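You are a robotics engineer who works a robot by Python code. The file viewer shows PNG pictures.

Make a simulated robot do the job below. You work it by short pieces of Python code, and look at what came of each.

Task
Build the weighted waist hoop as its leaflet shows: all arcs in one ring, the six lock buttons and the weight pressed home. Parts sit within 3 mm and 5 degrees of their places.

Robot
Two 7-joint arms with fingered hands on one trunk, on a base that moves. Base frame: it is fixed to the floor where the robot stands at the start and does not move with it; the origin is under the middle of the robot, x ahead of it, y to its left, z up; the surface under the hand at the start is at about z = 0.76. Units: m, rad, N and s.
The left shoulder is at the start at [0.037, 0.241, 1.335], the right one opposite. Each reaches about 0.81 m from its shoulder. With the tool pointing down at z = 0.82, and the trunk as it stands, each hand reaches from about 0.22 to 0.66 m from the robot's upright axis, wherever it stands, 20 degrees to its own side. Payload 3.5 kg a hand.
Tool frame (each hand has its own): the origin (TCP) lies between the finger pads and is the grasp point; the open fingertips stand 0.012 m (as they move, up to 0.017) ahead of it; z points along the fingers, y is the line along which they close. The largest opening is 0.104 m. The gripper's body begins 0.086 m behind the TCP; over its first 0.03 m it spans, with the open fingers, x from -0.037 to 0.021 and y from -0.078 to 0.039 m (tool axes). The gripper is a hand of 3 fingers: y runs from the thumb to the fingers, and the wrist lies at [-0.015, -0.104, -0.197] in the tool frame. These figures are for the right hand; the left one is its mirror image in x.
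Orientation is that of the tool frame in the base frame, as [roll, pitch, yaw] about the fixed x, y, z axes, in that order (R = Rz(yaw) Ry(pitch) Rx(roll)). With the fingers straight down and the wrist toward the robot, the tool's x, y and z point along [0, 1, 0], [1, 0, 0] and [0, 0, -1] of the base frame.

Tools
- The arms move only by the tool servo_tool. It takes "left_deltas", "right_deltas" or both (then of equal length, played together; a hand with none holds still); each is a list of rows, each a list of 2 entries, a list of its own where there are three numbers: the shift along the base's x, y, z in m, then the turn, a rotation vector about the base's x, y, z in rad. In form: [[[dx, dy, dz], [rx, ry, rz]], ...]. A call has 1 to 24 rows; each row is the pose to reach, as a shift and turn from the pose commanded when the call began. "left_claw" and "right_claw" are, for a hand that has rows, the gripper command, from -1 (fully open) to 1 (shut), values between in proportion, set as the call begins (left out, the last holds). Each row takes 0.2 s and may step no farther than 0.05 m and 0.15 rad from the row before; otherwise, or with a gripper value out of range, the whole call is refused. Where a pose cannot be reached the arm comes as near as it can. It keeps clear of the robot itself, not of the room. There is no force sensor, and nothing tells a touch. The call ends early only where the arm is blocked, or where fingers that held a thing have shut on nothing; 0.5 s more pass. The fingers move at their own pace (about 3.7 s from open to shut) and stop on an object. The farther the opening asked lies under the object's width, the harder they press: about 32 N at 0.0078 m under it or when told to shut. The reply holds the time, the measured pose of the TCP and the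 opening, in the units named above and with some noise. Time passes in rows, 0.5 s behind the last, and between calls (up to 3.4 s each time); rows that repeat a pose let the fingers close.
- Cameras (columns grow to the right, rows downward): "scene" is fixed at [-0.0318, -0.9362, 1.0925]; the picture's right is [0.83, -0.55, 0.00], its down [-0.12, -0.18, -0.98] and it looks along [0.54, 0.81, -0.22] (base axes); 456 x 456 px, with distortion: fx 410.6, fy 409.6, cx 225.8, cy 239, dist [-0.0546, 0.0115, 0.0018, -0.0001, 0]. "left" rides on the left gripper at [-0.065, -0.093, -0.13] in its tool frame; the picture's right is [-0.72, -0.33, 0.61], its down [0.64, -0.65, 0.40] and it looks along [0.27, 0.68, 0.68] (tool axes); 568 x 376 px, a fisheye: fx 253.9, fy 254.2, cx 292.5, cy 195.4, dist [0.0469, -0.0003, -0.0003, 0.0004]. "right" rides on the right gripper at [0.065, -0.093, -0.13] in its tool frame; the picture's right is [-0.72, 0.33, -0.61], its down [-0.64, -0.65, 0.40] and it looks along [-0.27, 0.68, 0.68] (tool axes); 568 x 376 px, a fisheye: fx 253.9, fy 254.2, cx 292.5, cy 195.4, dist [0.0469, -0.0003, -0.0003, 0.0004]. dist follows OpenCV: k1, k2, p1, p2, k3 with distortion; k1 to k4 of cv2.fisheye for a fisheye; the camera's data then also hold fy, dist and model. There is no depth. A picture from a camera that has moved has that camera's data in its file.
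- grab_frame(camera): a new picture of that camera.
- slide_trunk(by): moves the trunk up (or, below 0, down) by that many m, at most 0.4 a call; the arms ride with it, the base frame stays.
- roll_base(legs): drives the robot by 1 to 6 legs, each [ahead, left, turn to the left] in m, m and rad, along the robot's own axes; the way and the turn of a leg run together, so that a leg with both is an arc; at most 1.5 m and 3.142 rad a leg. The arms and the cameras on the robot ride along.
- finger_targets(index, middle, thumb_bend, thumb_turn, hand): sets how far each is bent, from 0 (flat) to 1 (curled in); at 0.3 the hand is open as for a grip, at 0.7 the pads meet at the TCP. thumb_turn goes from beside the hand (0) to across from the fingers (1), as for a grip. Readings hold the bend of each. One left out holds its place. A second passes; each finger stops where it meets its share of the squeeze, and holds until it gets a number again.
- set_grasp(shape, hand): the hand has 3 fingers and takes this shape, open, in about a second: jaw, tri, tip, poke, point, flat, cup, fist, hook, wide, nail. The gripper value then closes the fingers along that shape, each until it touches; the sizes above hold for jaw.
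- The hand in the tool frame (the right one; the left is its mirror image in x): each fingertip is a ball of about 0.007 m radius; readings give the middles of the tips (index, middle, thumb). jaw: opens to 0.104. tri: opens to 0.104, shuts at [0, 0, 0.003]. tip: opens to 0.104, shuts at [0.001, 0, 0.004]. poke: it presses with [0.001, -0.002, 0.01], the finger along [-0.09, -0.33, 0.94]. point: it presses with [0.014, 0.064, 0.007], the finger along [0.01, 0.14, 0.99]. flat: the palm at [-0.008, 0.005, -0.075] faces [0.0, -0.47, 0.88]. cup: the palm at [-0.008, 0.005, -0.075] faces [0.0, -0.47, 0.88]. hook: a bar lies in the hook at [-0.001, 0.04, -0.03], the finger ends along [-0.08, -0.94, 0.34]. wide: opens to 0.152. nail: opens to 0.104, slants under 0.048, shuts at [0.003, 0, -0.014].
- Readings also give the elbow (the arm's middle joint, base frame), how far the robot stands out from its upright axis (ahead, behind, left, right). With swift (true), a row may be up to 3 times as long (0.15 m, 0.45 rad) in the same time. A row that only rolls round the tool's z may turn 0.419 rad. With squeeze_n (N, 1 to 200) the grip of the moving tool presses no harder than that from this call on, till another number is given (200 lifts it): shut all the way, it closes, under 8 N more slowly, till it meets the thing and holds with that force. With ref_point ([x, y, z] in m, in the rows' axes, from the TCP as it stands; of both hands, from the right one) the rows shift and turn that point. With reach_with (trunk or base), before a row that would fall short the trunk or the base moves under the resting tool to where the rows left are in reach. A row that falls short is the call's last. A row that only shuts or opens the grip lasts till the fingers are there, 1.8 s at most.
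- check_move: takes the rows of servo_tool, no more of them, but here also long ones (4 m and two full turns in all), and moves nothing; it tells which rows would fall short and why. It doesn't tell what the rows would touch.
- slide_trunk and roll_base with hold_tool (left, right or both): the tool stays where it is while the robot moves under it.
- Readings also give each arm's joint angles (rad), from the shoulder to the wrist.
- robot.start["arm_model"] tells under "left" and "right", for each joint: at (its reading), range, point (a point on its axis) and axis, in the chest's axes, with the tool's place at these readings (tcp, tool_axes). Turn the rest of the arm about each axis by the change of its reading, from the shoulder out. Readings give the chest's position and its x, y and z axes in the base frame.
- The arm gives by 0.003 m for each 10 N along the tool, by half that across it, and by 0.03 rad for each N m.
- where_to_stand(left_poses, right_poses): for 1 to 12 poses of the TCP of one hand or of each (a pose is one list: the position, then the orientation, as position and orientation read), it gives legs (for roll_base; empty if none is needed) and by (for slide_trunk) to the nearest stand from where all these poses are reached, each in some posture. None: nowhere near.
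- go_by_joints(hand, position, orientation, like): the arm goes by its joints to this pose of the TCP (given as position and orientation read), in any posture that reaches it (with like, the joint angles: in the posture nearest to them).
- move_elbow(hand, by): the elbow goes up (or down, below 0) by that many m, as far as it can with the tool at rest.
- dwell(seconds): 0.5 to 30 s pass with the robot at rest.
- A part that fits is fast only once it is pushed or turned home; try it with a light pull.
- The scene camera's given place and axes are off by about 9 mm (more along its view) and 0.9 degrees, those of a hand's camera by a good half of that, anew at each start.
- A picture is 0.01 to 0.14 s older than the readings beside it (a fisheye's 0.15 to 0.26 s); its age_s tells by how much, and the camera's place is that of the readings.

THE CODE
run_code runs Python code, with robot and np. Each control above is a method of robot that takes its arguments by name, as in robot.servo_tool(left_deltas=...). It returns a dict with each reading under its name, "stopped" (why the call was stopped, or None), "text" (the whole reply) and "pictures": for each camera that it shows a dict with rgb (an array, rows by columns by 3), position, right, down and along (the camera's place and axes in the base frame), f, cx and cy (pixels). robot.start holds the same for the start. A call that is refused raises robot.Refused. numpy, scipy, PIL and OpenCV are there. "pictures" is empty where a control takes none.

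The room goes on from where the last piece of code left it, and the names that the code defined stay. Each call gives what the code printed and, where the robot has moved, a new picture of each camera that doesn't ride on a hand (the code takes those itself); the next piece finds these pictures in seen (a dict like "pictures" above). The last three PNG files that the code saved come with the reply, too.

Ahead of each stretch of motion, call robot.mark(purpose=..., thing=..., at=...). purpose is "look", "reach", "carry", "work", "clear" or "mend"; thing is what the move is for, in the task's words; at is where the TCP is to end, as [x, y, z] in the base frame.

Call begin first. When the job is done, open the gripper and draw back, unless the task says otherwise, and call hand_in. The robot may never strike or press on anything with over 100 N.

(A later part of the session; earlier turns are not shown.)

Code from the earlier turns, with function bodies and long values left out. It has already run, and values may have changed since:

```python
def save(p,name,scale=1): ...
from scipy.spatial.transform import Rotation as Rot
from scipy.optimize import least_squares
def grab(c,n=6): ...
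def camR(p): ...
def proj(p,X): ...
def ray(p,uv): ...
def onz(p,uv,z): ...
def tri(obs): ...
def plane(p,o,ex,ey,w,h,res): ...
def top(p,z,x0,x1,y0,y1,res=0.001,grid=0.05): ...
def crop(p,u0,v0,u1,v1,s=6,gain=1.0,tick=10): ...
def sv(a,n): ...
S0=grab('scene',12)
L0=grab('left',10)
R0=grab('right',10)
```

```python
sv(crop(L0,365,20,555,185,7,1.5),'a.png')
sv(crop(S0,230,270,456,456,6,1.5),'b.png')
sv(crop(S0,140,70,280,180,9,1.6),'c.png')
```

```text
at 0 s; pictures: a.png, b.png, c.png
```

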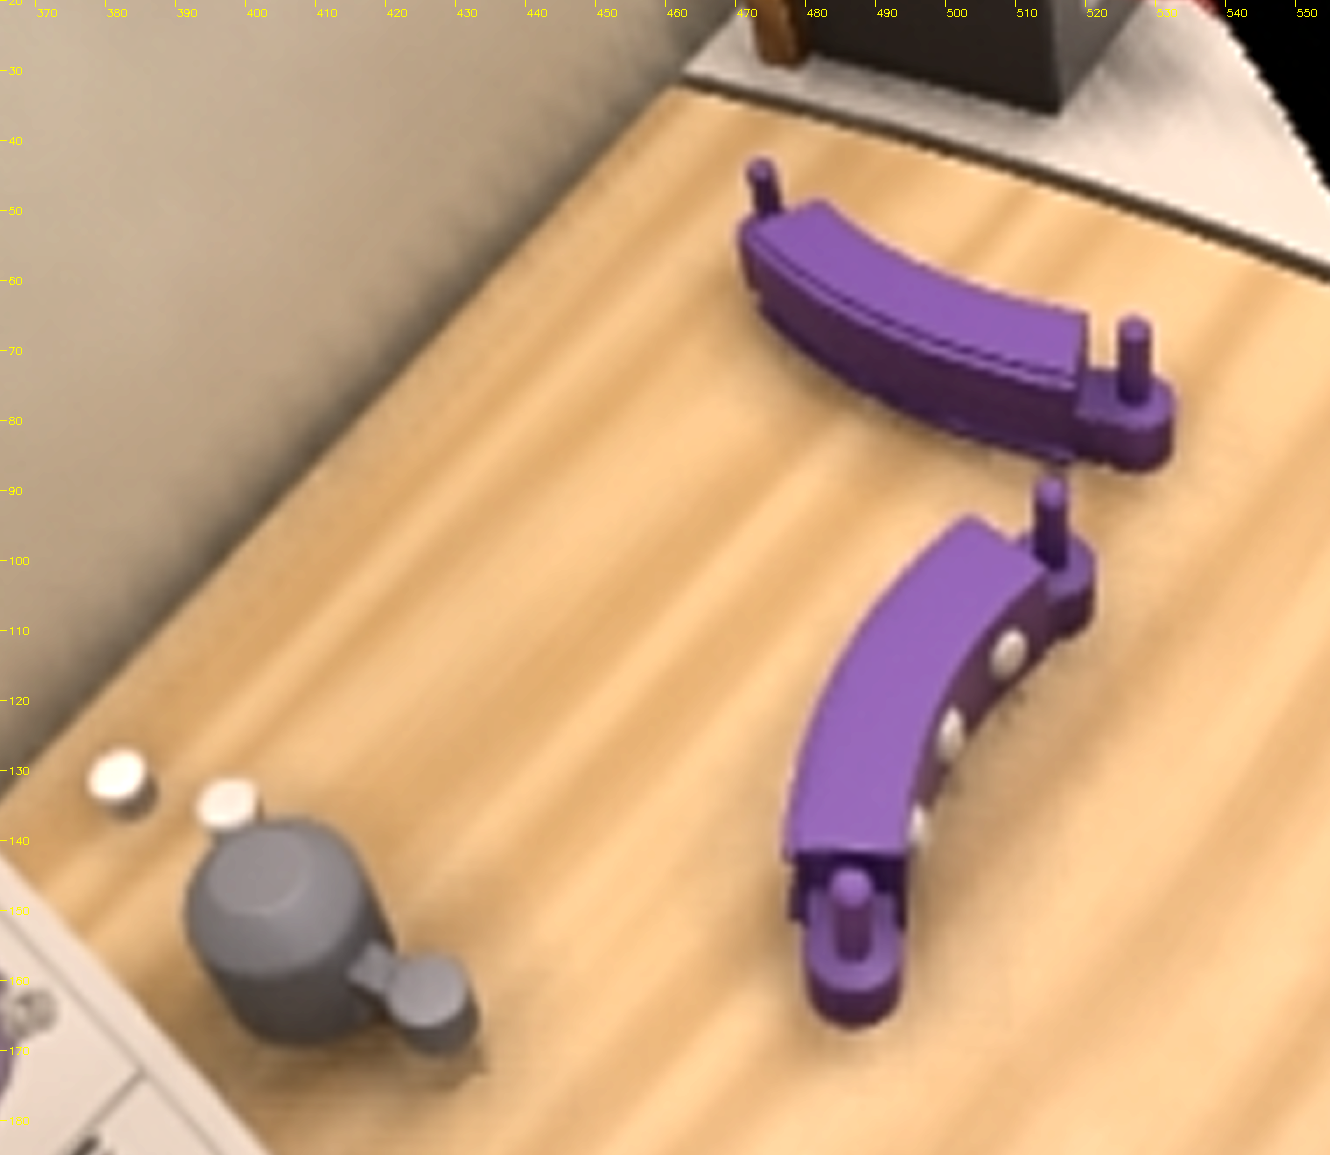

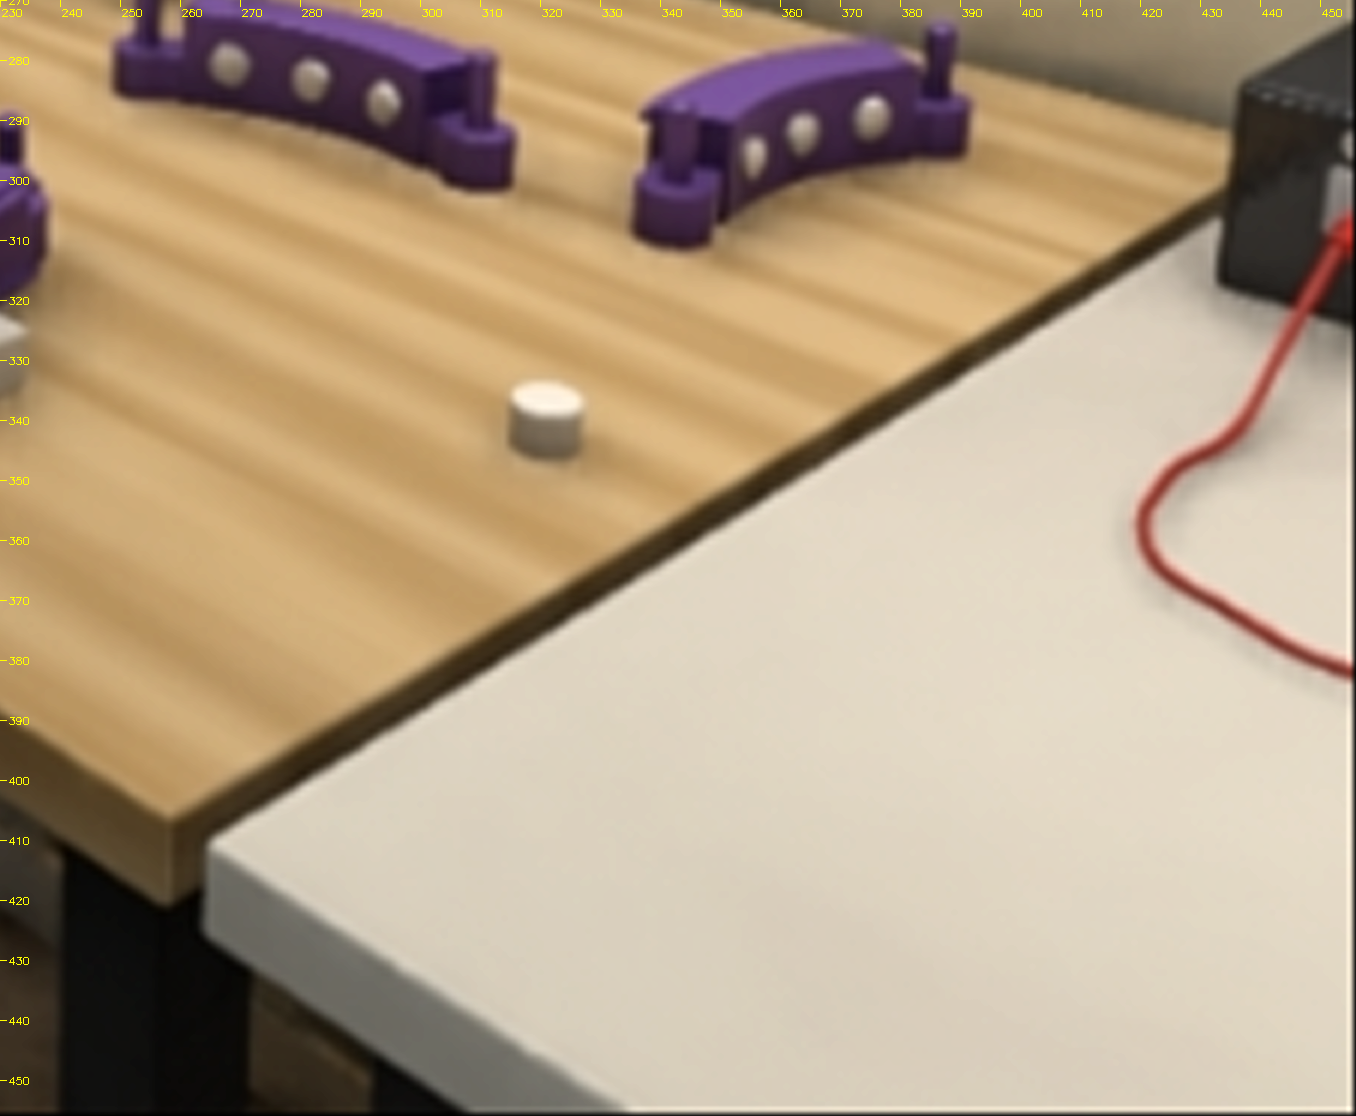

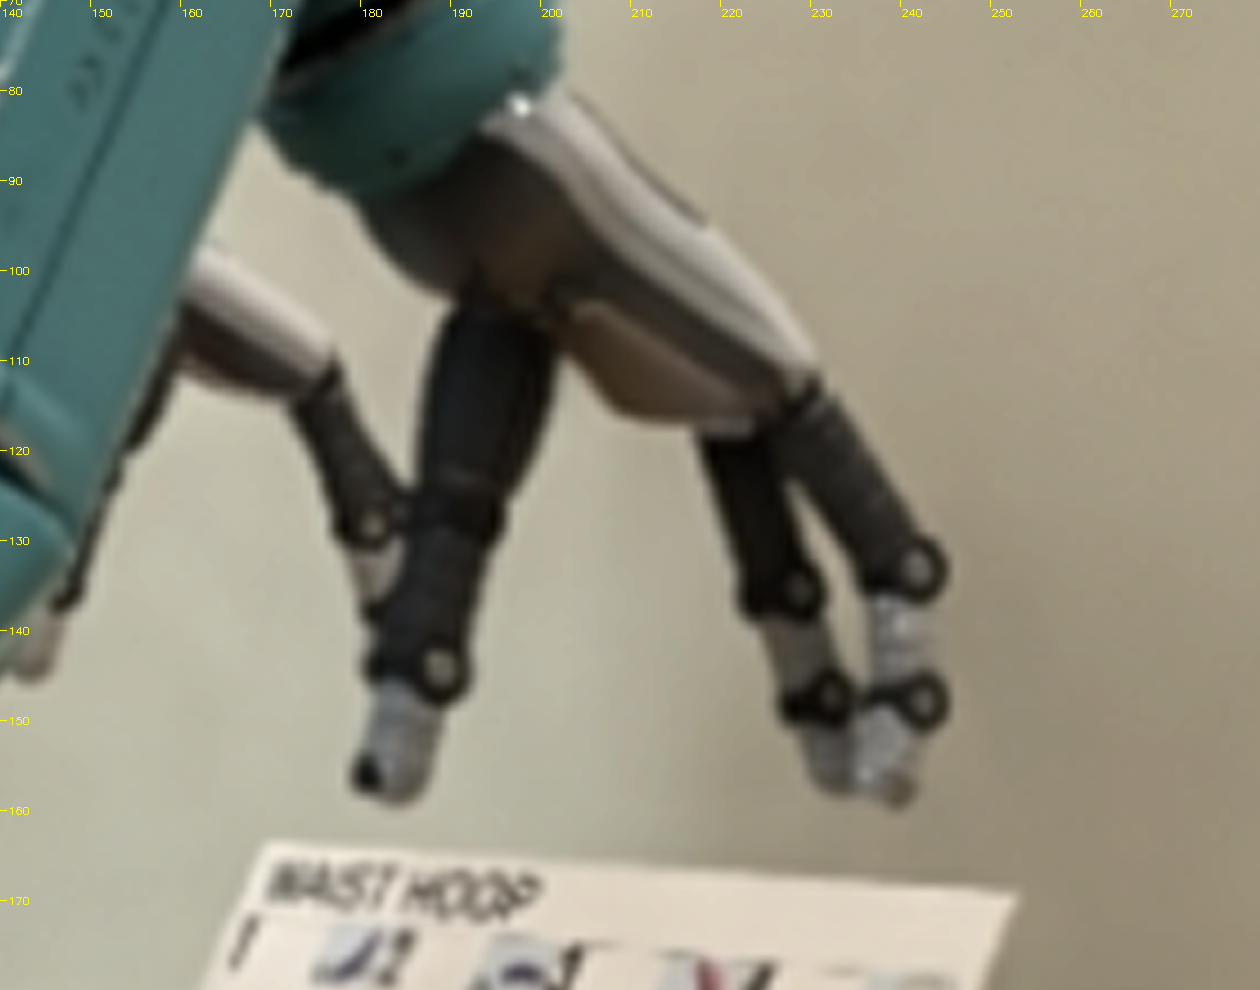

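```python
IM={'S0':S0,'L0':L0,'R0':R0}
OBS={'S0':dict(A1=(254.7,265.5),A2=(310.2,279.0),B1=(343.3,287.7),B2=(387,274.3),C1=(169,308.7),C2=(231.5,289.5),b1=(321.2,336.3),b2=(286.8,259.5),b3=(293.5,256),lBR=(213,268.5),lTR=(253,169.3),lTL=(169.5,163.6),b4=(143,255.3),b5=(102.4,275),b6=(73,267.7),h1a=(139.2,241.1),wt=(264.3,244.7),wp=(225,317.3),h2a=(108.5,250),h3a=(76.6,252),tFR=(258.5,406.3),tFL=(29.5,256.5)),
'L0':dict(A1=(486.6,146),A2=(515.1,89.7),B1=(527,66.6),B2=(473.7,43.7),b2=(397.4,134.7),b3=(381.7,130.7),wt=(401.7,144),lTR=(318.75,95),lBR=(432.5,220.75),lTL=(161.5,275),b4=(378.5,335),h1a=(330.5,345),tBR=(461,32.3),lBL=(279.5,350.5)),
'R0':dict(A1=(205.8,204.5),A2=(273.7,235.2),C2=(214.7,305.8),b1=(299.3,331),wp=(229.7,361),b2=(214.2,131.6),b3=(217.8,118.6),b4=(13.6,135.8),lTR=(221.2,20),lBR=(127.6,165.6),wt=(196,127))}
CAL={c:np.zeros(6) for c in['scene','left','right']}
def corr(p,c=None):
    if c is None: c=CAL[p['cam']]
    q=dict(p); Rm=camR(p)
    q['position']=p['position']+c[:3]@Rm
    R2=Rot.from_rotvec(c[3:6]).as_matrix().T@Rm
    q['right'],q['down'],q['along']=R2
    return q
def toolR(r,h): return Rot.from_euler('xyz',r[h+'_orientation']).as_matrix()
st=robot.start
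tips=np.array(st['right_position'])+np.array(st['right_fingertips'])@toolR(st,'right').T
tipsL=np.array(st['left_position'])+np.array(st['left_fingertips'])@toolR(st,'left').T
print(proj(S0,tips),proj(S0,tipsL),proj(R0,tips),proj(L0,tipsL))
names=sorted({k for o in OBS.values() for k in o})
grp=lambda n: 'pin' if n[0] in 'ABC' else 'but' if n[0]=='b' else 'hole' if n[0]=='h' else 'tab' if n[0]=='t' or n[:2]=='lB' else None
G=['pin','but','hole','tab']; g0=[.81,.775,.8,.76]
X0=[]
for n in names:
    o=[(IM[i],OBS[i][n]) for i in OBS if n in OBS[i]]
    X0.append(tri(o)[0] if len(o)>1 else onz(*o[0],g0[G.index(grp(n))]))
def res(x):
    cal=dict(zip(CAL,x[:18].reshape(3,6))); g=x[18:22]; X=dict(zip(names,x[22:].reshape(-1,3))); r=[]
    for i in OBS:
        q=corr(IM[i],cal[IM[i]['cam']])
        r+=list(((proj(q,[X[n] for n in OBS[i]])-np.array(list(OBS[i].values())))/0.4).ravel())
    for n in names:
        if grp(n): r.append((X[n][2]-g[G.index(grp(n))])/0.0005)
    q=corr(S0,cal['scene'])
    r+=list((proj(q,[tips[2],tipsL[2]])-[(184.3,156.2),(143.4,143.2)]).ravel()/1.0)
    for c in cal:
        k=1 if c=='scene' else .55
        r+=list(cal[c][:3]/(0.006*k))+list(cal[c][3:]/(0.01*k))
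    d=[np.linalg.norm(X[a+'1']-X[a+'2']) for a in 'ABC']
    r+=[(d[0]-d[1])/.0005,(d[0]-d[2])/.0005]
    return np.array(r)
s=least_squares(res,np.r_[np.zeros(18),g0,np.ravel(X0)])
np.set_printoptions(precision=4,suppress=True,linewidth=150)
print(s.cost,s.x[:18].reshape(3,6),s.x[18:22])
PT=dict(zip(names,s.x[22:].reshape(-1,3)))
for n in names: print(n,PT[n])
print([np.linalg.norm(PT[a+'1']-PT[a+'2']) for a in 'ABC'])
CAL=dict(zip(CAL,s.x[:18].reshape(3,6)))
```

```text
[[234.46688929 158.63133318]
 [239.61588257 159.26273842]
 [184.75125054 158.9702289 ]] [[185.08994099 147.419016  ]
 [182.30688712 147.77459583]
 [142.9999215  146.91734615]] [[304.63543313 185.55324224]
 [318.60900707 199.20987502]
 [251.06925227 323.27512946]] [[282.26738259 187.53577913]
 [268.42218429 200.59949315]
 [335.75424169 325.17690116]]
26.032256425814232 [[-0.0016 -0.002  -0.0032 -0.0096  0.0022 -0.0026]
 [ 0.002   0.0027  0.0006 -0.0018  0.0014 -0.0129]
 [ 0.0027 -0.0025  0.0036  0.0002  0.0046  0.0075]] [0.8133 0.7793 0.8034 0.7688]
A1 [ 0.5402 -0.2025  0.8136]
A2 [ 0.5815 -0.3439  0.8133]
B1 [ 0.5999 -0.4181  0.8129]
B2 [ 0.7472 -0.4163  0.8133]
C1 [ 0.2561 -0.3251  0.8133]
C2 [ 0.4022 -0.306   0.8135]
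b1 [ 0.4526 -0.5002  0.7793]
b2 [ 0.7224 -0.1143  0.7794]
b3 [ 0.7633 -0.0968  0.7794]
b4 [0.4022 0.1454 0.7793]
b5 [0.2472 0.0303 0.7793]
b6 [0.2012 0.1331 0.7793]
h1a [0.4241 0.2262 0.8034]
h2a [0.3103 0.1712 0.8034]
h3a [0.2288 0.1982 0.8034]
lBL [0.469  0.3672 0.7688]
lBR [ 0.5211 -0.0439  0.7688]
lTL [0.6119 0.3819 1.0284]
lTR [ 0.6662 -0.0256  1.0274]
tBR [ 0.8558 -0.4864  0.7688]
tFL [0.1275 0.3569 0.7688]
tFR [ 0.2556 -0.5802  0.7688]
wp [ 0.3383 -0.3774  0.7963]
wt [ 0.6556 -0.0921  0.8266]
[np.float64(0.14732212382772963), np.float64(0.1473917129123183), np.float64(0.14732417301304826)]
at 0 s; pictures: none, as the robot has not moved
```

```python
AM=robot.start['arm_model']
def Rdown(psi,tilt=0,roll=0):
    # psi (deg): direction of tool y in the base; tilt (deg): fingers lean forward along psi
    R0_=np.array([[0,1,0],[1,0,0],[0,0,-1]],float).T
    return Rot.from_euler('z',psi,degrees=True).as_matrix()@Rot.from_euler('y',-tilt,degrees=True).as_matrix()@Rot.from_euler('x',roll,degrees=True).as_matrix()@R0_
def rpy(R): return list(Rot.from_matrix(R).as_euler('xyz'))
def rod(a,t):
    K=np.array([[0,-a[2],a[1]],[a[2],0,-a[0]],[-a[1],a[0],0]]); return np.eye(3)+np.sin(t)*K+(1-np.cos(t))*K@K
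def fk(h,q,cp=None,ca=None):
    m=AM[h]; cp=np.array(st['chest position'] if cp is None else cp); Rc=np.array(st['chest axes'] if ca is None else ca).T
    R=Rc.copy(); t=cp.copy(); pts=[];axs=[]
    for i in range(7):
        a=np.array(m['axis'][i]);a/=np.linalg.norm(a);p=np.array(m['point'][i])
        pts.append(R@p+t);axs.append(R@a)
        Ri=rod(a,q[i]-m['at'][i]); t=t+R@(p-Ri@p); R=R@Ri
    return R@np.array(m['tcp'])+t,R@np.array(m['tool_axes']).T,np.array(pts),np.array(axs)
for h in['left','right']:
    p,R,pts,axs=fk(h,st[h+'_joint angles']);print(p,rpy(R));print(pts)
def ws(**k):
    r=robot.where_to_stand(**k); return r['text']
print(ws(right_poses=[[0.763,-0.097,0.79]+rpy(Rdown(10))]))
print(ws(right_poses=[[0.722,-0.114,0.79]+rpy(Rdown(10))]))
print(ws(right_poses=[[0.674,-0.397,0.79]+rpy(Rdown(90))]))
print(ws(right_poses=[[0.674,-0.397,0.79]+rpy(Rdown(-90))]))
print(ws(left_poses=[[0.498,-0.244,0.79]+rpy(Rdown(-30))]))
print(ws(left_poses=[[0.24,-0.244,0.79]+rpy(Rdown(-150))]))
print(ws(left_poses=[[0.37,-0.02,0.79]+rpy(Rdown(90))]))
```

```text
[0.4406 0.0642 1.1006] [np.float64(3.1400725075004896), np.float64(0.0007590202777199018), np.float64(1.5704807968530143)]
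[[0.0369 0.1744 1.3358]
 [0.0369 0.2414 1.3358]
 [0.083  0.2393 1.258 ]
 [0.2112 0.2183 1.0891]
 [0.2666 0.1682 1.1454]
 [0.3358 0.0795 1.2977]
 [0.369  0.0795 1.2538]]
[ 0.3935 -0.2485  1.0765] [np.float64(3.1399290007637846), np.float64(0.0009384676409098791), np.float64(1.5700850482258377)]
[[ 0.0369 -0.1726  1.3358]
 [ 0.0369 -0.2396  1.3358]
 [ 0.0538 -0.2731  1.2534]
 [ 0.1215 -0.349   1.0662]
 [ 0.1918 -0.3253  1.1233]
 [ 0.2888 -0.2633  1.2736]
 [ 0.3219 -0.2634  1.2298]]
legs: [[0.075, 0.0, 0.0], [0.0, 0.0, 0.262]]
by: -0.2
legs: []
by: -0.4
legs: [[0.075, -0.225, 0.0], [0.0, 0.0, 0.524]]
by: -0.2
legs: [[0.075, 0.0, 0.0], [0.0, 0.0, 0.262]]
by: -0.2
legs: [[0.075, -0.075, 0.0]]
by: -0.2
legs: [[0.075, -0.075, 0.0]]
by: -0.2
legs: []
by: -0.3
at 0 s; pictures: scene
```

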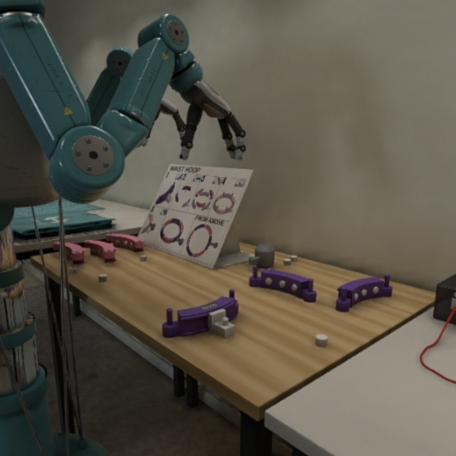

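```python
def ik(h,p,R,q0,cp=None,ca=None,it=60,margin=0.05):
    lo,hi=np.array(AM[h]['range']).T; lo=lo+margin; hi=hi-margin
    q=np.clip(np.array(q0,float),lo,hi)
    for k in range(it):
        t,Rt,pts,axs=fk(h,q,cp,ca)
        e=np.r_[p-t,0.3*Rot.from_matrix(R@Rt.T).as_rotvec()]
        if np.linalg.norm(e)<3e-4: return q,True
        J=np.vstack([np.cross(axs,t-pts).T,0.3*axs.T])
        for rep in range(3):
            dq=J.T@np.linalg.solve(J@J.T+1e-4*np.eye(6),e)
            bad=((q<=lo+1e-9)&(dq<0))|((q>=hi-1e-9)&(dq>0))
            if not bad.any(): break
            J[:,bad]=0
        n=np.abs(dq).max()
        if n>0.4: dq*=0.4/n
        q=np.clip(q+dq,lo,hi)
    return q,False
def rows_between(p0,R0_,p1,R1,n):
    rv=Rot.from_matrix(R1@R0_.T).as_rotvec()
    return [[list((np.array(p1)-p0)*k/n),list(rv*k/n)] for k in range(1,n+1)]
def chk(h,poses,cur=None):
    cur=cur or st
    p0=np.array(cur[h+'_position']);R0_=toolR(cur,h)
    rows=[[list(map(float,np.array(p)-p0)),list(map(float,Rot.from_matrix(R@R0_.T).as_rotvec()))] for p,R in poses]
    r=robot.check_move(**{h+'_deltas':rows}); return r
r=chk('right',[([0.33,-0.335,0.86],Rdown(-83)),([0.33,-0.335,0.785],Rdown(-83))]);print(r)
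r=chk('right',[([0.33,-0.335,0.86],Rdown(97)),([0.33,-0.335,0.785],Rdown(97))]);print(r['text'])
r=chk('right',[([0.58,-0.28,0.86],Rdown(-16)),([0.58,-0.28,0.785],Rdown(-16))]);print(r['text'])
r=chk('right',[([0.674,-0.397,0.86],Rdown(-90)),([0.674,-0.397,0.785],Rdown(-90))]);print(r['text'])
r=chk('left',[([0.235,0.27,0.86],Rdown(5)),([0.235,0.27,0.785],Rdown(5))]);print(r['text'])
r=chk('left',[([0.2,0.133,0.86],Rdown(-45)),([0.2,0.133,0.785],Rdown(-45))]);print(r['text'])
sv(crop(S0,0,150,260,456,4,1.8,20),'a.png')
```

```text
{'stopped': None, 'text': 'every row is in reach\nright fingertips at the last pose, as now bent (base frame): [[0.343, -0.392, 0.783], [0.326, -0.395, 0.782], [0.323, -0.277, 0.784]]', 'every row is in reach': '', 'right fingertips at the last pose, as now bent (base frame)': [[0.343, -0.392, 0.783], [0.326, -0.395, 0.782], [0.323, -0.277, 0.784]], 'pictures': {}}
every row is in reach
right fingertips at the last pose, as now bent (base frame): [[0.317, -0.278, 0.783], [0.334, -0.275, 0.782], [0.337, -0.394, 0.784]]
every row is in reach
right fingertips at the last pose, as now bent (base frame): [[0.637, -0.291, 0.783], [0.634, -0.307, 0.782], [0.523, -0.264, 0.784]]
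right hand would fall short: row 1, 2 (row 1: the arm is stretched; short by 0.078 m and 0.314 rad; the last pose is in reach with the trunk moved by -0.3 m; with reach_with the robot looks for a place from which the rows are in reach)
right fingertips at the last pose, as now bent (base frame): [[0.68, -0.455, 0.783], [0.663, -0.456, 0.782], [0.674, -0.338, 0.784]]
every row is in reach
left fingertips at the last pose, as now bent (base frame): [[0.293, 0.269, 0.783], [0.292, 0.286, 0.782], [0.176, 0.265, 0.784]]
every row is in reach
left fingertips at the last pose, as now bent (base frame): [[0.236, 0.088, 0.783], [0.249, 0.099, 0.782], [0.158, 0.175, 0.784]]
at 0 s; pictures: scene, a.png
```

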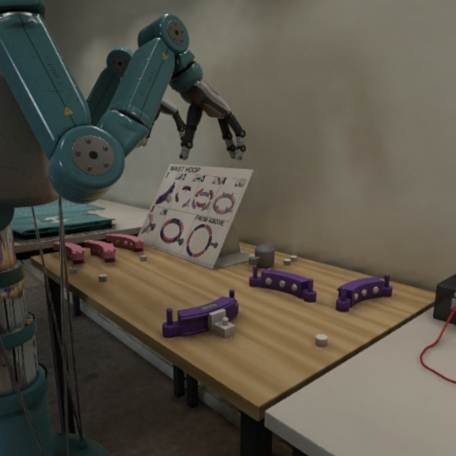

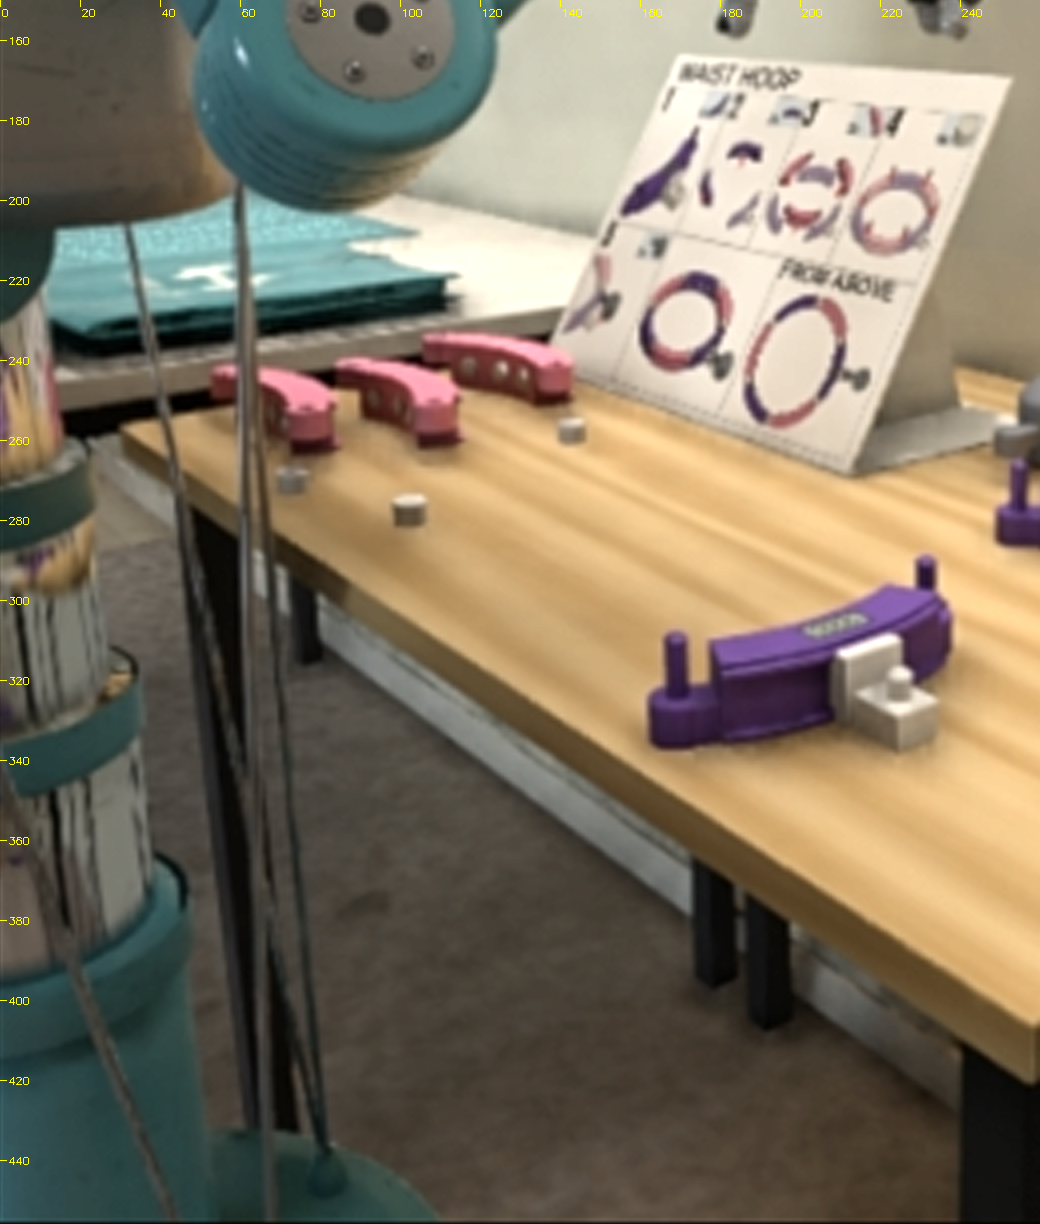

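```python
import re,time
def sweep(h,p,sgn,cur=None):
    ps=[(p,Rdown(sgn*a)) for a in range(0,181,10)]
    ps[-1]=(p,Rdown(sgn*179))
    t=chk(h,ps,cur)['text'].split('\n')[0]
    return t[:230]
for p in [(0.37,-0.02),(0.37,0.1),(0.3,0.1),(0.3,0.2),(0.25,0),(0.25,-0.1),(0.33,0.25)]:
    for sg in(1,-1): print(p,sg,sweep('left',list(p)+[0.8],sg))
```

```text
(0.37, -0.02) 1 left hand would fall short: row 9, 10, 11, 12, 13, 14, 15, 16, 17, 18, 19 (row 9: the arm would meet the robot's body; short by 0.0 m and 0.209 rad; the last pose is in reach with the trunk moved by -0.15 m; with reach_with the ro
(0.37, -0.02) -1 left hand would fall short: row 16, 17, 18, 19 (row 16: the arm is stretched; short by 0.002 m and 0.07 rad; the last pose is in reach with the trunk moved by -0.15 m; with reach_with the robot looks for a place from which the row
(0.37, 0.1) 1 left hand would fall short: row 16, 17, 18, 19 (row 16: the arm would meet the robot's body; short by 0.0 m and 0.122 rad; another posture of the arm reaches the last pose; with reach_with the robot looks for a place from which th
(0.37, 0.1) -1 every row is in reach
(0.3, 0.1) 1 left hand would fall short: row 12, 13, 14, 15, 16, 17, 18, 19 (row 12: joint 6, 7 at its end (1 is at the shoulder); short by 0.002 m and 0.07 rad; another posture of the arm reaches the last pose; with reach_with the robot looks
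(0.3, 0.1) -1 every row is in reach
(0.3, 0.2) 1 left hand would fall short: row 13, 14, 15, 16, 17, 18, 19 (row 13: the arm would meet the robot's body; short by 0.0 m and 0.087 rad; another posture of the arm reaches the last pose; with reach_with the robot looks for a place f
(0.3, 0.2) -1 every row is in reach
(0.25, 0) 1 left hand would fall short: row 11, 12, 13, 14, 15, 16, 17, 18, 19 (row 11: the arm would meet the robot's body; short by 0.0 m and 0.157 rad; another posture of the arm reaches the last pose; with reach_with the robot looks for a
(0.25, 0) -1 every row is in reach
(0.25, -0.1) 1 left hand would fall short: row 3, 4, 5, 6, 7, 8, 9, 10, 11, 12, 13, 14, 15, 16, 17, 18, 19 (row 3: the arm would meet the robot's body; short by 0.0 m and 0.14 rad; the last pose is in reach with the trunk moved by -0.1 m; with r
(0.25, -0.1) -1 left hand would fall short: row 19 (row 19: the arm would meet the robot's body; short by 0.001 m and 0.192 rad; the last pose is in reach with the trunk moved by -0.1 m; with reach_with the robot looks for a place from which the 
(0.33, 0.25) 1 left hand would fall short: row 15, 16, 17, 18, 19 (row 15: the arm would meet the robot's body; short by 0.0 m and 0.052 rad; another posture of the arm reaches the last pose; with reach_with the robot looks for a place from whic
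(0.33, 0.25) -1 every row is in reach
at 0 s; pictures: scene
```

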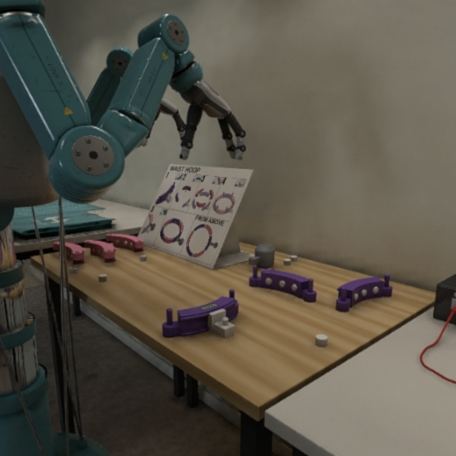

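```python
RC=np.array([0.40,-0.22]); RR=0.148
def pol(a,r=RR,c=None): 
    c=RC if c is None else c
    return c+r*np.array([np.cos(np.radians(a)),np.sin(np.radians(a))])
def emu(h,seq,base,dz):
    bx,by,bh=base; Rb=Rot.from_euler('z',-bh,degrees=True).as_matrix()
    ps=[];last=bh
    lp=None
    for (x,y,z,psi) in seq:
        p=Rb@np.array([x-bx,y-by,z-dz])
        if abs(psi-last)>100 and lp is not None: ps.append(((p+lp)/2,Rdown((psi+last)/2-bh)))
        ps.append((p,Rdown(psi-bh)));last=psi;lp=p
    return chk(h,ps)['text'].split('\n')[0][:200]
def pp(a,pa,b,pb): return [(a[0],a[1],.86,pa),(a[0],a[1],.785,pa),(a[0],a[1],.86,pa),(b[0],b[1],.86,pb),(b[0],b[1],.785,pb)]
for base,dz in [((0.02,-0.15,35),-0.18),((0.02,-0.15,30),-0.18),((0.025,-0.2,35),-0.15)]:
    print(base,dz)
    print(' C',emu('right',pp((0.365,-0.327),111,pol(-86),94),base,dz))
    print(' C',emu('right',pp((0.365,-0.327),-69,pol(-86),-86),base,dz))
    print(' A',emu('right',pp((0.58,-0.268),16,pol(20),20),base,dz))
    print(' B',emu('right',pp((0.66,-0.398),96,pol(146),146),base,dz))
    print(' b3',emu('right',pp((0.763,-0.097),30,pol(50),30),base,dz))
    print(' w',emu('right',pp((0.655,-0.092),90,pol(-100,.235),-20),base,dz))
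for base,dz in [((0.02,-0.15,0),-0.18),((0.02,-0.15,-15),-0.18),((0.025,-0.2,0),-0.15),((0.025,-0.2,-15),-0.15),((0.025,-0.2,-15),-0.05)]:
    print(base,dz)
    for a,pa,b in[((0.42,0.30),15,80),((0.32,0.245),5,-40),((0.235,0.27),5,-160)]:
        print(' P',emu('left',pp(a,pa,pol(b),b),base,dz))
```

```text
(0.02, -0.15, 35) -0.18
 C right hand would fall short: row 1 (row 1: joint 4 at its end (1 is at the shoulder); short by 0.167 m and 0.942 rad; another posture of the arm reaches the last pose; with reach_with the robot looks 
 C right hand would fall short: row 1, 2, 3, 4, 5 (row 1: joint 4, 6 at its end (1 is at the shoulder); short by 0.206 m and 1.588 rad; another posture of the arm reaches the last pose; with reach_with t
 A every row is in reach
 B every row is in reach
 b3 every row is in reach
 w right hand would fall short: row 5, 6 (row 5: joint 4 at its end (1 is at the shoulder); short by 0.199 m and 0.82 rad; the last pose is in reach with the trunk moved by 0.05 m; with reach_with the ro
(0.02, -0.15, 30) -0.18
 C every row is in reach
 C right hand would fall short: row 1, 2, 3, 4, 5 (row 1: joint 4, 6 at its end (1 is at the shoulder); short by 0.172 m and 1.484 rad; another posture of the arm reaches the last pose; with reach_with t
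 A every row is in reach
 B every row is in reach
 b3 every row is in reach
 w right hand would fall short: row 5, 6 (row 5: joint 4 at its end (1 is at the shoulder); short by 0.182 m and 0.75 rad; the last pose is in reach with the trunk moved by 0.05 m; with reach_with the ro
(0.025, -0.2, 35) -0.15
 C every row is in reach
 C right hand would fall short: row 1, 2, 3, 4, 5 (row 1: joint 4, 6 at its end (1 is at the shoulder); short by 0.175 m and 1.536 rad; another posture of the arm reaches the last pose; with reach_with t
 A every row is in reach
 B every row is in reach
 b3 every row is in reach
 w right hand would fall short: row 5, 6 (row 5: joint 4 at its end (1 is at the shoulder); short by 0.189 m and 0.768 rad; the last pose is in reach with the trunk moved by 0.05 m; with reach_with the r
(0.02, -0.15, 0) -0.18
 P every row is in reach
 P left hand would fall short: row 1, 4 (row 1: joint 4 at its end (1 is at the shoulder); short by 0.169 m and 0.035 rad; another posture of the arm reaches the last pose; with reach_with the robot look
 P left hand would fall short: row 1, 2, 3, 4, 5 (row 1: joint 4 at its end (1 is at the shoulder); short by 0.283 m and 0.07 rad; another posture of the arm reaches the last pose; with reach_with the ro
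(0.02, -0.15, -15) -0.18
 P left hand would fall short: row 1, 4, 5 (row 1: joint 4, 6 at its end (1 is at the shoulder); short by 0.285 m and 0.297 rad; another posture of the arm reaches the last pose; with reach_with the robo
 P left hand would fall short: row 1, 2, 3, 4 (row 1: joint 4 at its end (1 is at the shoulder); short by 0.33 m and 0.244 rad; another posture of the arm reaches the last pose; with reach_with the robot
 P left hand would fall short: row 1, 2, 3, 4, 5 (row 1: joint 4 at its end (1 is at the shoulder); short by 0.403 m and 0.279 rad; another posture of the arm reaches the last pose; with reach_with the r
(0.025, -0.2, 0) -0.15
 P every row is in reach
 P every row is in reach
 P left hand would fall short: row 1, 2, 3, 4, 5 (row 1: joint 4, 6 at its end (1 is at the shoulder); short by 0.319 m and 0.052 rad; another posture of the arm reaches the last pose; with reach_with th
(0.025, -0.2, -15) -0.15
 P left hand would fall short: row 1, 4, 5 (row 1: joint 4 at its end (1 is at the shoulder); short by 0.316 m and 0.297 rad; the last pose is in reach with the trunk moved by 0.05 m; with reach_with the
 P left hand would fall short: row 1, 2, 3, 4 (row 1: joint 4, 6 at its end (1 is at the shoulder); short by 0.377 m and 0.262 rad; another posture of the arm reaches the last pose; with reach_with the r
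 P left hand would fall short: row 1, 2, 3, 4, 5 (row 1: joint 4 at its end (1 is at the shoulder); short by 0.448 m and 0.262 rad; another posture of the arm reaches the last pose; with reach_with the r
(0.025, -0.2, -15) -0.05
 P every row is in reach
 P left hand would fall short: row 1, 2, 3, 4 (row 1: joint 4 at its end (1 is at the shoulder); short by 0.373 m and 0.227 rad; another posture of the arm reaches the last pose; with reach_with the robo
 P left hand would fall short: row 1, 2, 3, 4, 5 (row 1: joint 4, 6 at its end (1 is at the shoulder); short by 0.455 m and 0.262 rad; another posture of the arm reaches the last pose; with reach_with th
at 0 s; pictures: scene
```

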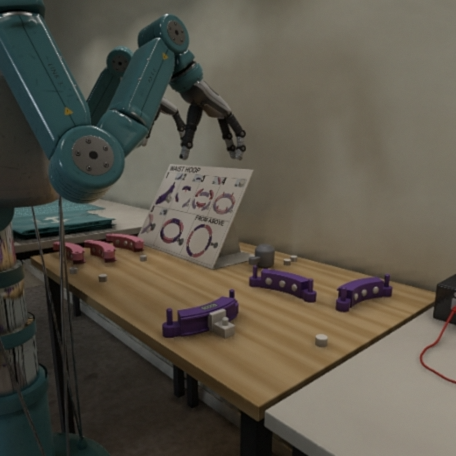

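```python
A=[]
for i in range(8):
    r=robot.grab_frame(camera='right');p=r['pictures']['right'];A.append(np.r_[p['position'],p['along'],p['right']])
print(np.array(A)); print(r['text'])
Rt=toolR(st,'right'); print((R0['position']-st['right_position'])@Rt, camR(R0)@Rt)
Rt=toolR(st,'left'); print((L0['position']-st['left_position'])@Rt, camR(L0)@Rt)
def pp(a,pa,b,pb,h=.845): return [(a[0],a[1],.785,pa),(a[0],a[1],h,pa),(b[0],b[1],h,pb),(b[0],b[1],.785,pb)]
for base,dz in [((0.025,-0.2,40),-0.1),((0.025,-0.2,45),-0.08),((0.025,-0.2,45),-0.12),((0.03,-0.23,45),-0.1)]:
    print(base,dz)
    print(' C',emu('right',pp((0.365,-0.327),111,pol(-86),94),base,dz))
    print(' A',emu('right',pp((0.58,-0.268),16,pol(20),20),base,dz))
    print(' B',emu('right',pp((0.66,-0.398),96,pol(146),146),base,dz))
    print(' b3',emu('right',pp((0.763,-0.097),30,pol(50),30),base,dz))
    print(' w',emu('right',pp((0.655,-0.092),105,pol(-100,.235),-10),base,dz))
for base,dz in [((0.025,-0.2,0),-0.1),((0.025,-0.2,-10),-0.1),((0.025,-0.2,-10),0),((0.03,-0.23,0),-0.1)]:
    print(base,dz)
    for a,pa,b in[((0.42,0.30),15,80),((0.32,0.245),5,-40),((0.235,0.27),5,-160)]:
        print(' P',emu('left',pp(a,pa,pol(b),b),base,dz))
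```

```text
[[ 0.2998 -0.1838  1.2044  0.6826 -0.27   -0.679   0.3259 -0.7192  0.6136]
 [ 0.2998 -0.1838  1.2044  0.6826 -0.27   -0.679   0.3259 -0.7192  0.6136]
 [ 0.2998 -0.1838  1.2044  0.6826 -0.27   -0.679   0.3259 -0.7192  0.6136]
 [ 0.2998 -0.1838  1.2044  0.6826 -0.27   -0.679   0.3259 -0.7192  0.6136]
 [ 0.2998 -0.1838  1.2044  0.6826 -0.27   -0.679   0.3259 -0.7192  0.6136]
 [ 0.2998 -0.1838  1.2044  0.6826 -0.27   -0.679   0.3259 -0.7192  0.6136]
 [ 0.2998 -0.1838  1.2044  0.6826 -0.27   -0.679   0.3259 -0.7192  0.6136]
 [ 0.2998 -0.1838  1.2044  0.6826 -0.27   -0.679   0.3259 -0.7192  0.6136]]
taken
[ 0.0648 -0.0935 -0.1299] [[-0.7202  0.3247 -0.6131]
 [-0.639  -0.6546  0.404 ]
 [-0.2701  0.6827  0.6789]]
[-0.065  -0.0935 -0.1318] [[-0.7191 -0.3256  0.614 ]
 [ 0.6408 -0.6526  0.4044]
 [ 0.2691  0.6842  0.6779]]
(0.025, -0.2, 40) -0.1
 C every row is in reach
 A every row is in reach
 B every row is in reach
 b3 every row is in reach
 w right hand would fall short: row 4 (row 4: joint 4 at its end (1 is at the shoulder); short by 0.111 m and 0.489 rad; another posture of the arm reaches the last pose; with reach_with the robot looks 
(0.025, -0.2, 45) -0.08
 C every row is in reach
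 A every row is in reach
 B every row is in reach
 b3 every row is in reach
 w every row is in reach
(0.025, -0.2, 45) -0.12
 C every row is in reach
 A every row is in reach
 B every row is in reach
 b3 every row is in reach
 w right hand would fall short: row 4, 5 (row 4: joint 4 at its end (1 is at the shoulder); short by 0.156 m and 0.681 rad; another posture of the arm reaches the last pose; with reach_with the robot loo
(0.03, -0.23, 45) -0.1
 C every row is in reach
 A every row is in reach
 B every row is in reach
 b3 every row is in reach
 w right hand would fall short: row 4, 5 (row 4: joint 4 at its end (1 is at the shoulder); short by 0.142 m and 0.611 rad; another posture of the arm reaches the last pose; with reach_with the robot loo
(0.025, -0.2, 0) -0.1
 P every row is in reach
 P every row is in reach
 P every row is in reach
(0.025, -0.2, -10) -0.1
 P every row is in reach
 P every row is in reach
 P left hand would fall short: row 1, 2, 3, 4 (row 1: joint 4 at its end (1 is at the shoulder); short by 0.41 m and 0.192 rad; another posture of the arm reaches the last pose; with reach_with the robot
(0.025, -0.2, -10) 0
 P every row is in reach
 P every row is in reach
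 P every row is in reach
(0.03, -0.23, 0) -0.1
 P every row is in reach
 P every row is in reach
 P every row is in reach
at 0 s; pictures: scene
```

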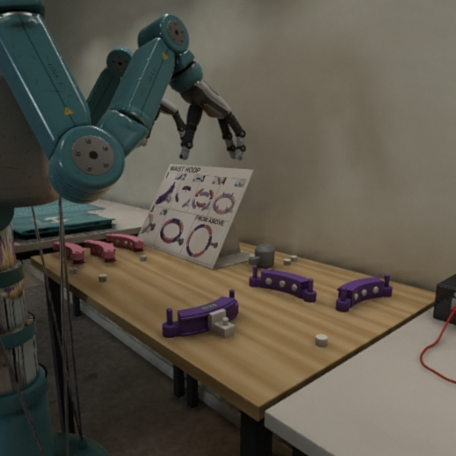

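```python
robot.mark(purpose='reach',thing='purple arc with the counter',at=[0.365,-0.327,0.787])
r=robot.roll_base(legs=[[-0.055,-0.1995,0.785]]); print(r['text'])
IM['R1']=grab('right');IM['L1']=grab('left');IM['S1']=grab('scene');RD={'1':r}
r=robot.slide_trunk(by=-0.08); print(r['text'])
cur=r;RD['2']=r
IM['R2']=grab('right');IM['L2']=grab('left');IM['S2']=grab('scene')
for k in '12':
  for h in['right','left']:
    Rt=toolR(RD[k],h);q=IM[h[0].upper()+k]; print(h,(q['position']-RD[k][h+'_position'])@Rt, (camR(q)@Rt).ravel())
sv(crop(IM['R2'],0,0,568,376,2.5,1.3,20),'a.png');sv(crop(IM['L2'],0,0,568,376,2.5,1.3,20),'b.png')
```

```text
t: 2.5
left_position: [0.2928, 0.157, 1.0994]
left_orientation: [3.141, 0.0, 2.342]
left_width: 0.1036
left_shape: jaw
left_bend: [0.3, 0.3, 0.3, 0.97]
left_fingertips: [[-0.0062, 0.0581, 0.0035], [0.0111, 0.0588, 0.0044], [-0.0002, -0.0593, 0.002]]
left_joint angles: [0.581, -0.024, -0.585, 2.087, -0.089, -2.005, 0.543]
left_elbow: [0.0253, 0.1061, 1.0863]
right_position: [0.4774, -0.1005, 1.0742]
right_orientation: [3.141, 0.0, 2.343]
right_width: 0.1036
right_shape: jaw
right_bend: [0.3, 0.3, 0.3, 0.97]
right_fingertips: [[0.0062, 0.058, 0.0028], [-0.0113, 0.0583, 0.0037], [0.0006, -0.0587, 0.0017]]
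right_joint angles: [0.25, 0.379, -0.084, 2.416, 0.319, -1.902, 0.353]
right_elbow: [0.3532, -0.3593, 1.0658]
trunk travel left (down, up): [-0.43, 0.324]
robot x, y, heading: [0.0226, -0.1989, 0.768]
stands out: [0.517, 0.24, 0.303, 0.413]
chest position: [0.0336, -0.1844, 1.3351]
chest axes: [[0.7165, 0.696, -0.0473], [-0.6968, 0.7172, -0.0005], [0.0336, 0.0333, 0.9989]]
t: 4.0
left_position: [0.292, 0.1561, 1.0203]
left_orientation: [3.139, 0.0, 2.342]
left_width: 0.1036
left_shape: jaw
left_bend: [0.3, 0.3, 0.3, 0.97]
left_fingertips: [[-0.0062, 0.0581, 0.0035], [0.0111, 0.0588, 0.0044], [-0.0002, -0.0593, 0.002]]
left_joint angles: [0.504, -0.178, -0.497, 2.147, -0.291, -2.005, 0.335]
left_elbow: [0.0401, 0.0645, 0.9954]
right_position: [0.4771, -0.1008, 0.9967]
right_orientation: [3.139, 0.0, 2.343]
right_width: 0.1035
right_shape: jaw
right_bend: [0.3, 0.3, 0.3, 0.97]
right_fingertips: [[0.0062, 0.058, 0.0028], [-0.0113, 0.0583, 0.0037], [0.0006, -0.0587, 0.0017]]
right_joint angles: [0.258, 0.436, -0.094, 2.475, 0.356, -1.904, 0.419]
right_elbow: [0.3675, -0.3685, 0.9888]
trunk travel left (down, up): [-0.35, 0.404]
robot x, y, heading: [0.0227, -0.1992, 0.768]
stands out: [0.516, 0.24, 0.302, 0.431]
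chest position: [0.0437, -0.1744, 1.2555]
chest axes: [[0.7141, 0.6941, -0.0904], [-0.697, 0.7171, -0.0001], [0.0648, 0.0631, 0.9959]]
right [ 0.0651 -0.093  -0.1294] [-0.719   0.3275 -0.6131 -0.6407 -0.6543  0.4019 -0.2695  0.6817  0.6802]
left [-0.0636 -0.0922 -0.1303] [-0.7199 -0.3269  0.6123  0.6404 -0.6531  0.4042  0.2677  0.6831  0.6795]
right [ 0.0638 -0.0923 -0.1287] [-0.719   0.3257 -0.6139 -0.6401 -0.6544  0.4026 -0.2706  0.6825  0.679 ]
left [-0.0643 -0.0923 -0.131 ] [-0.7194 -0.3279  0.6123  0.641  -0.6531  0.4032  0.2677  0.6825  0.6801]
at 4 s; pictures: scene, a.png, b.png
```

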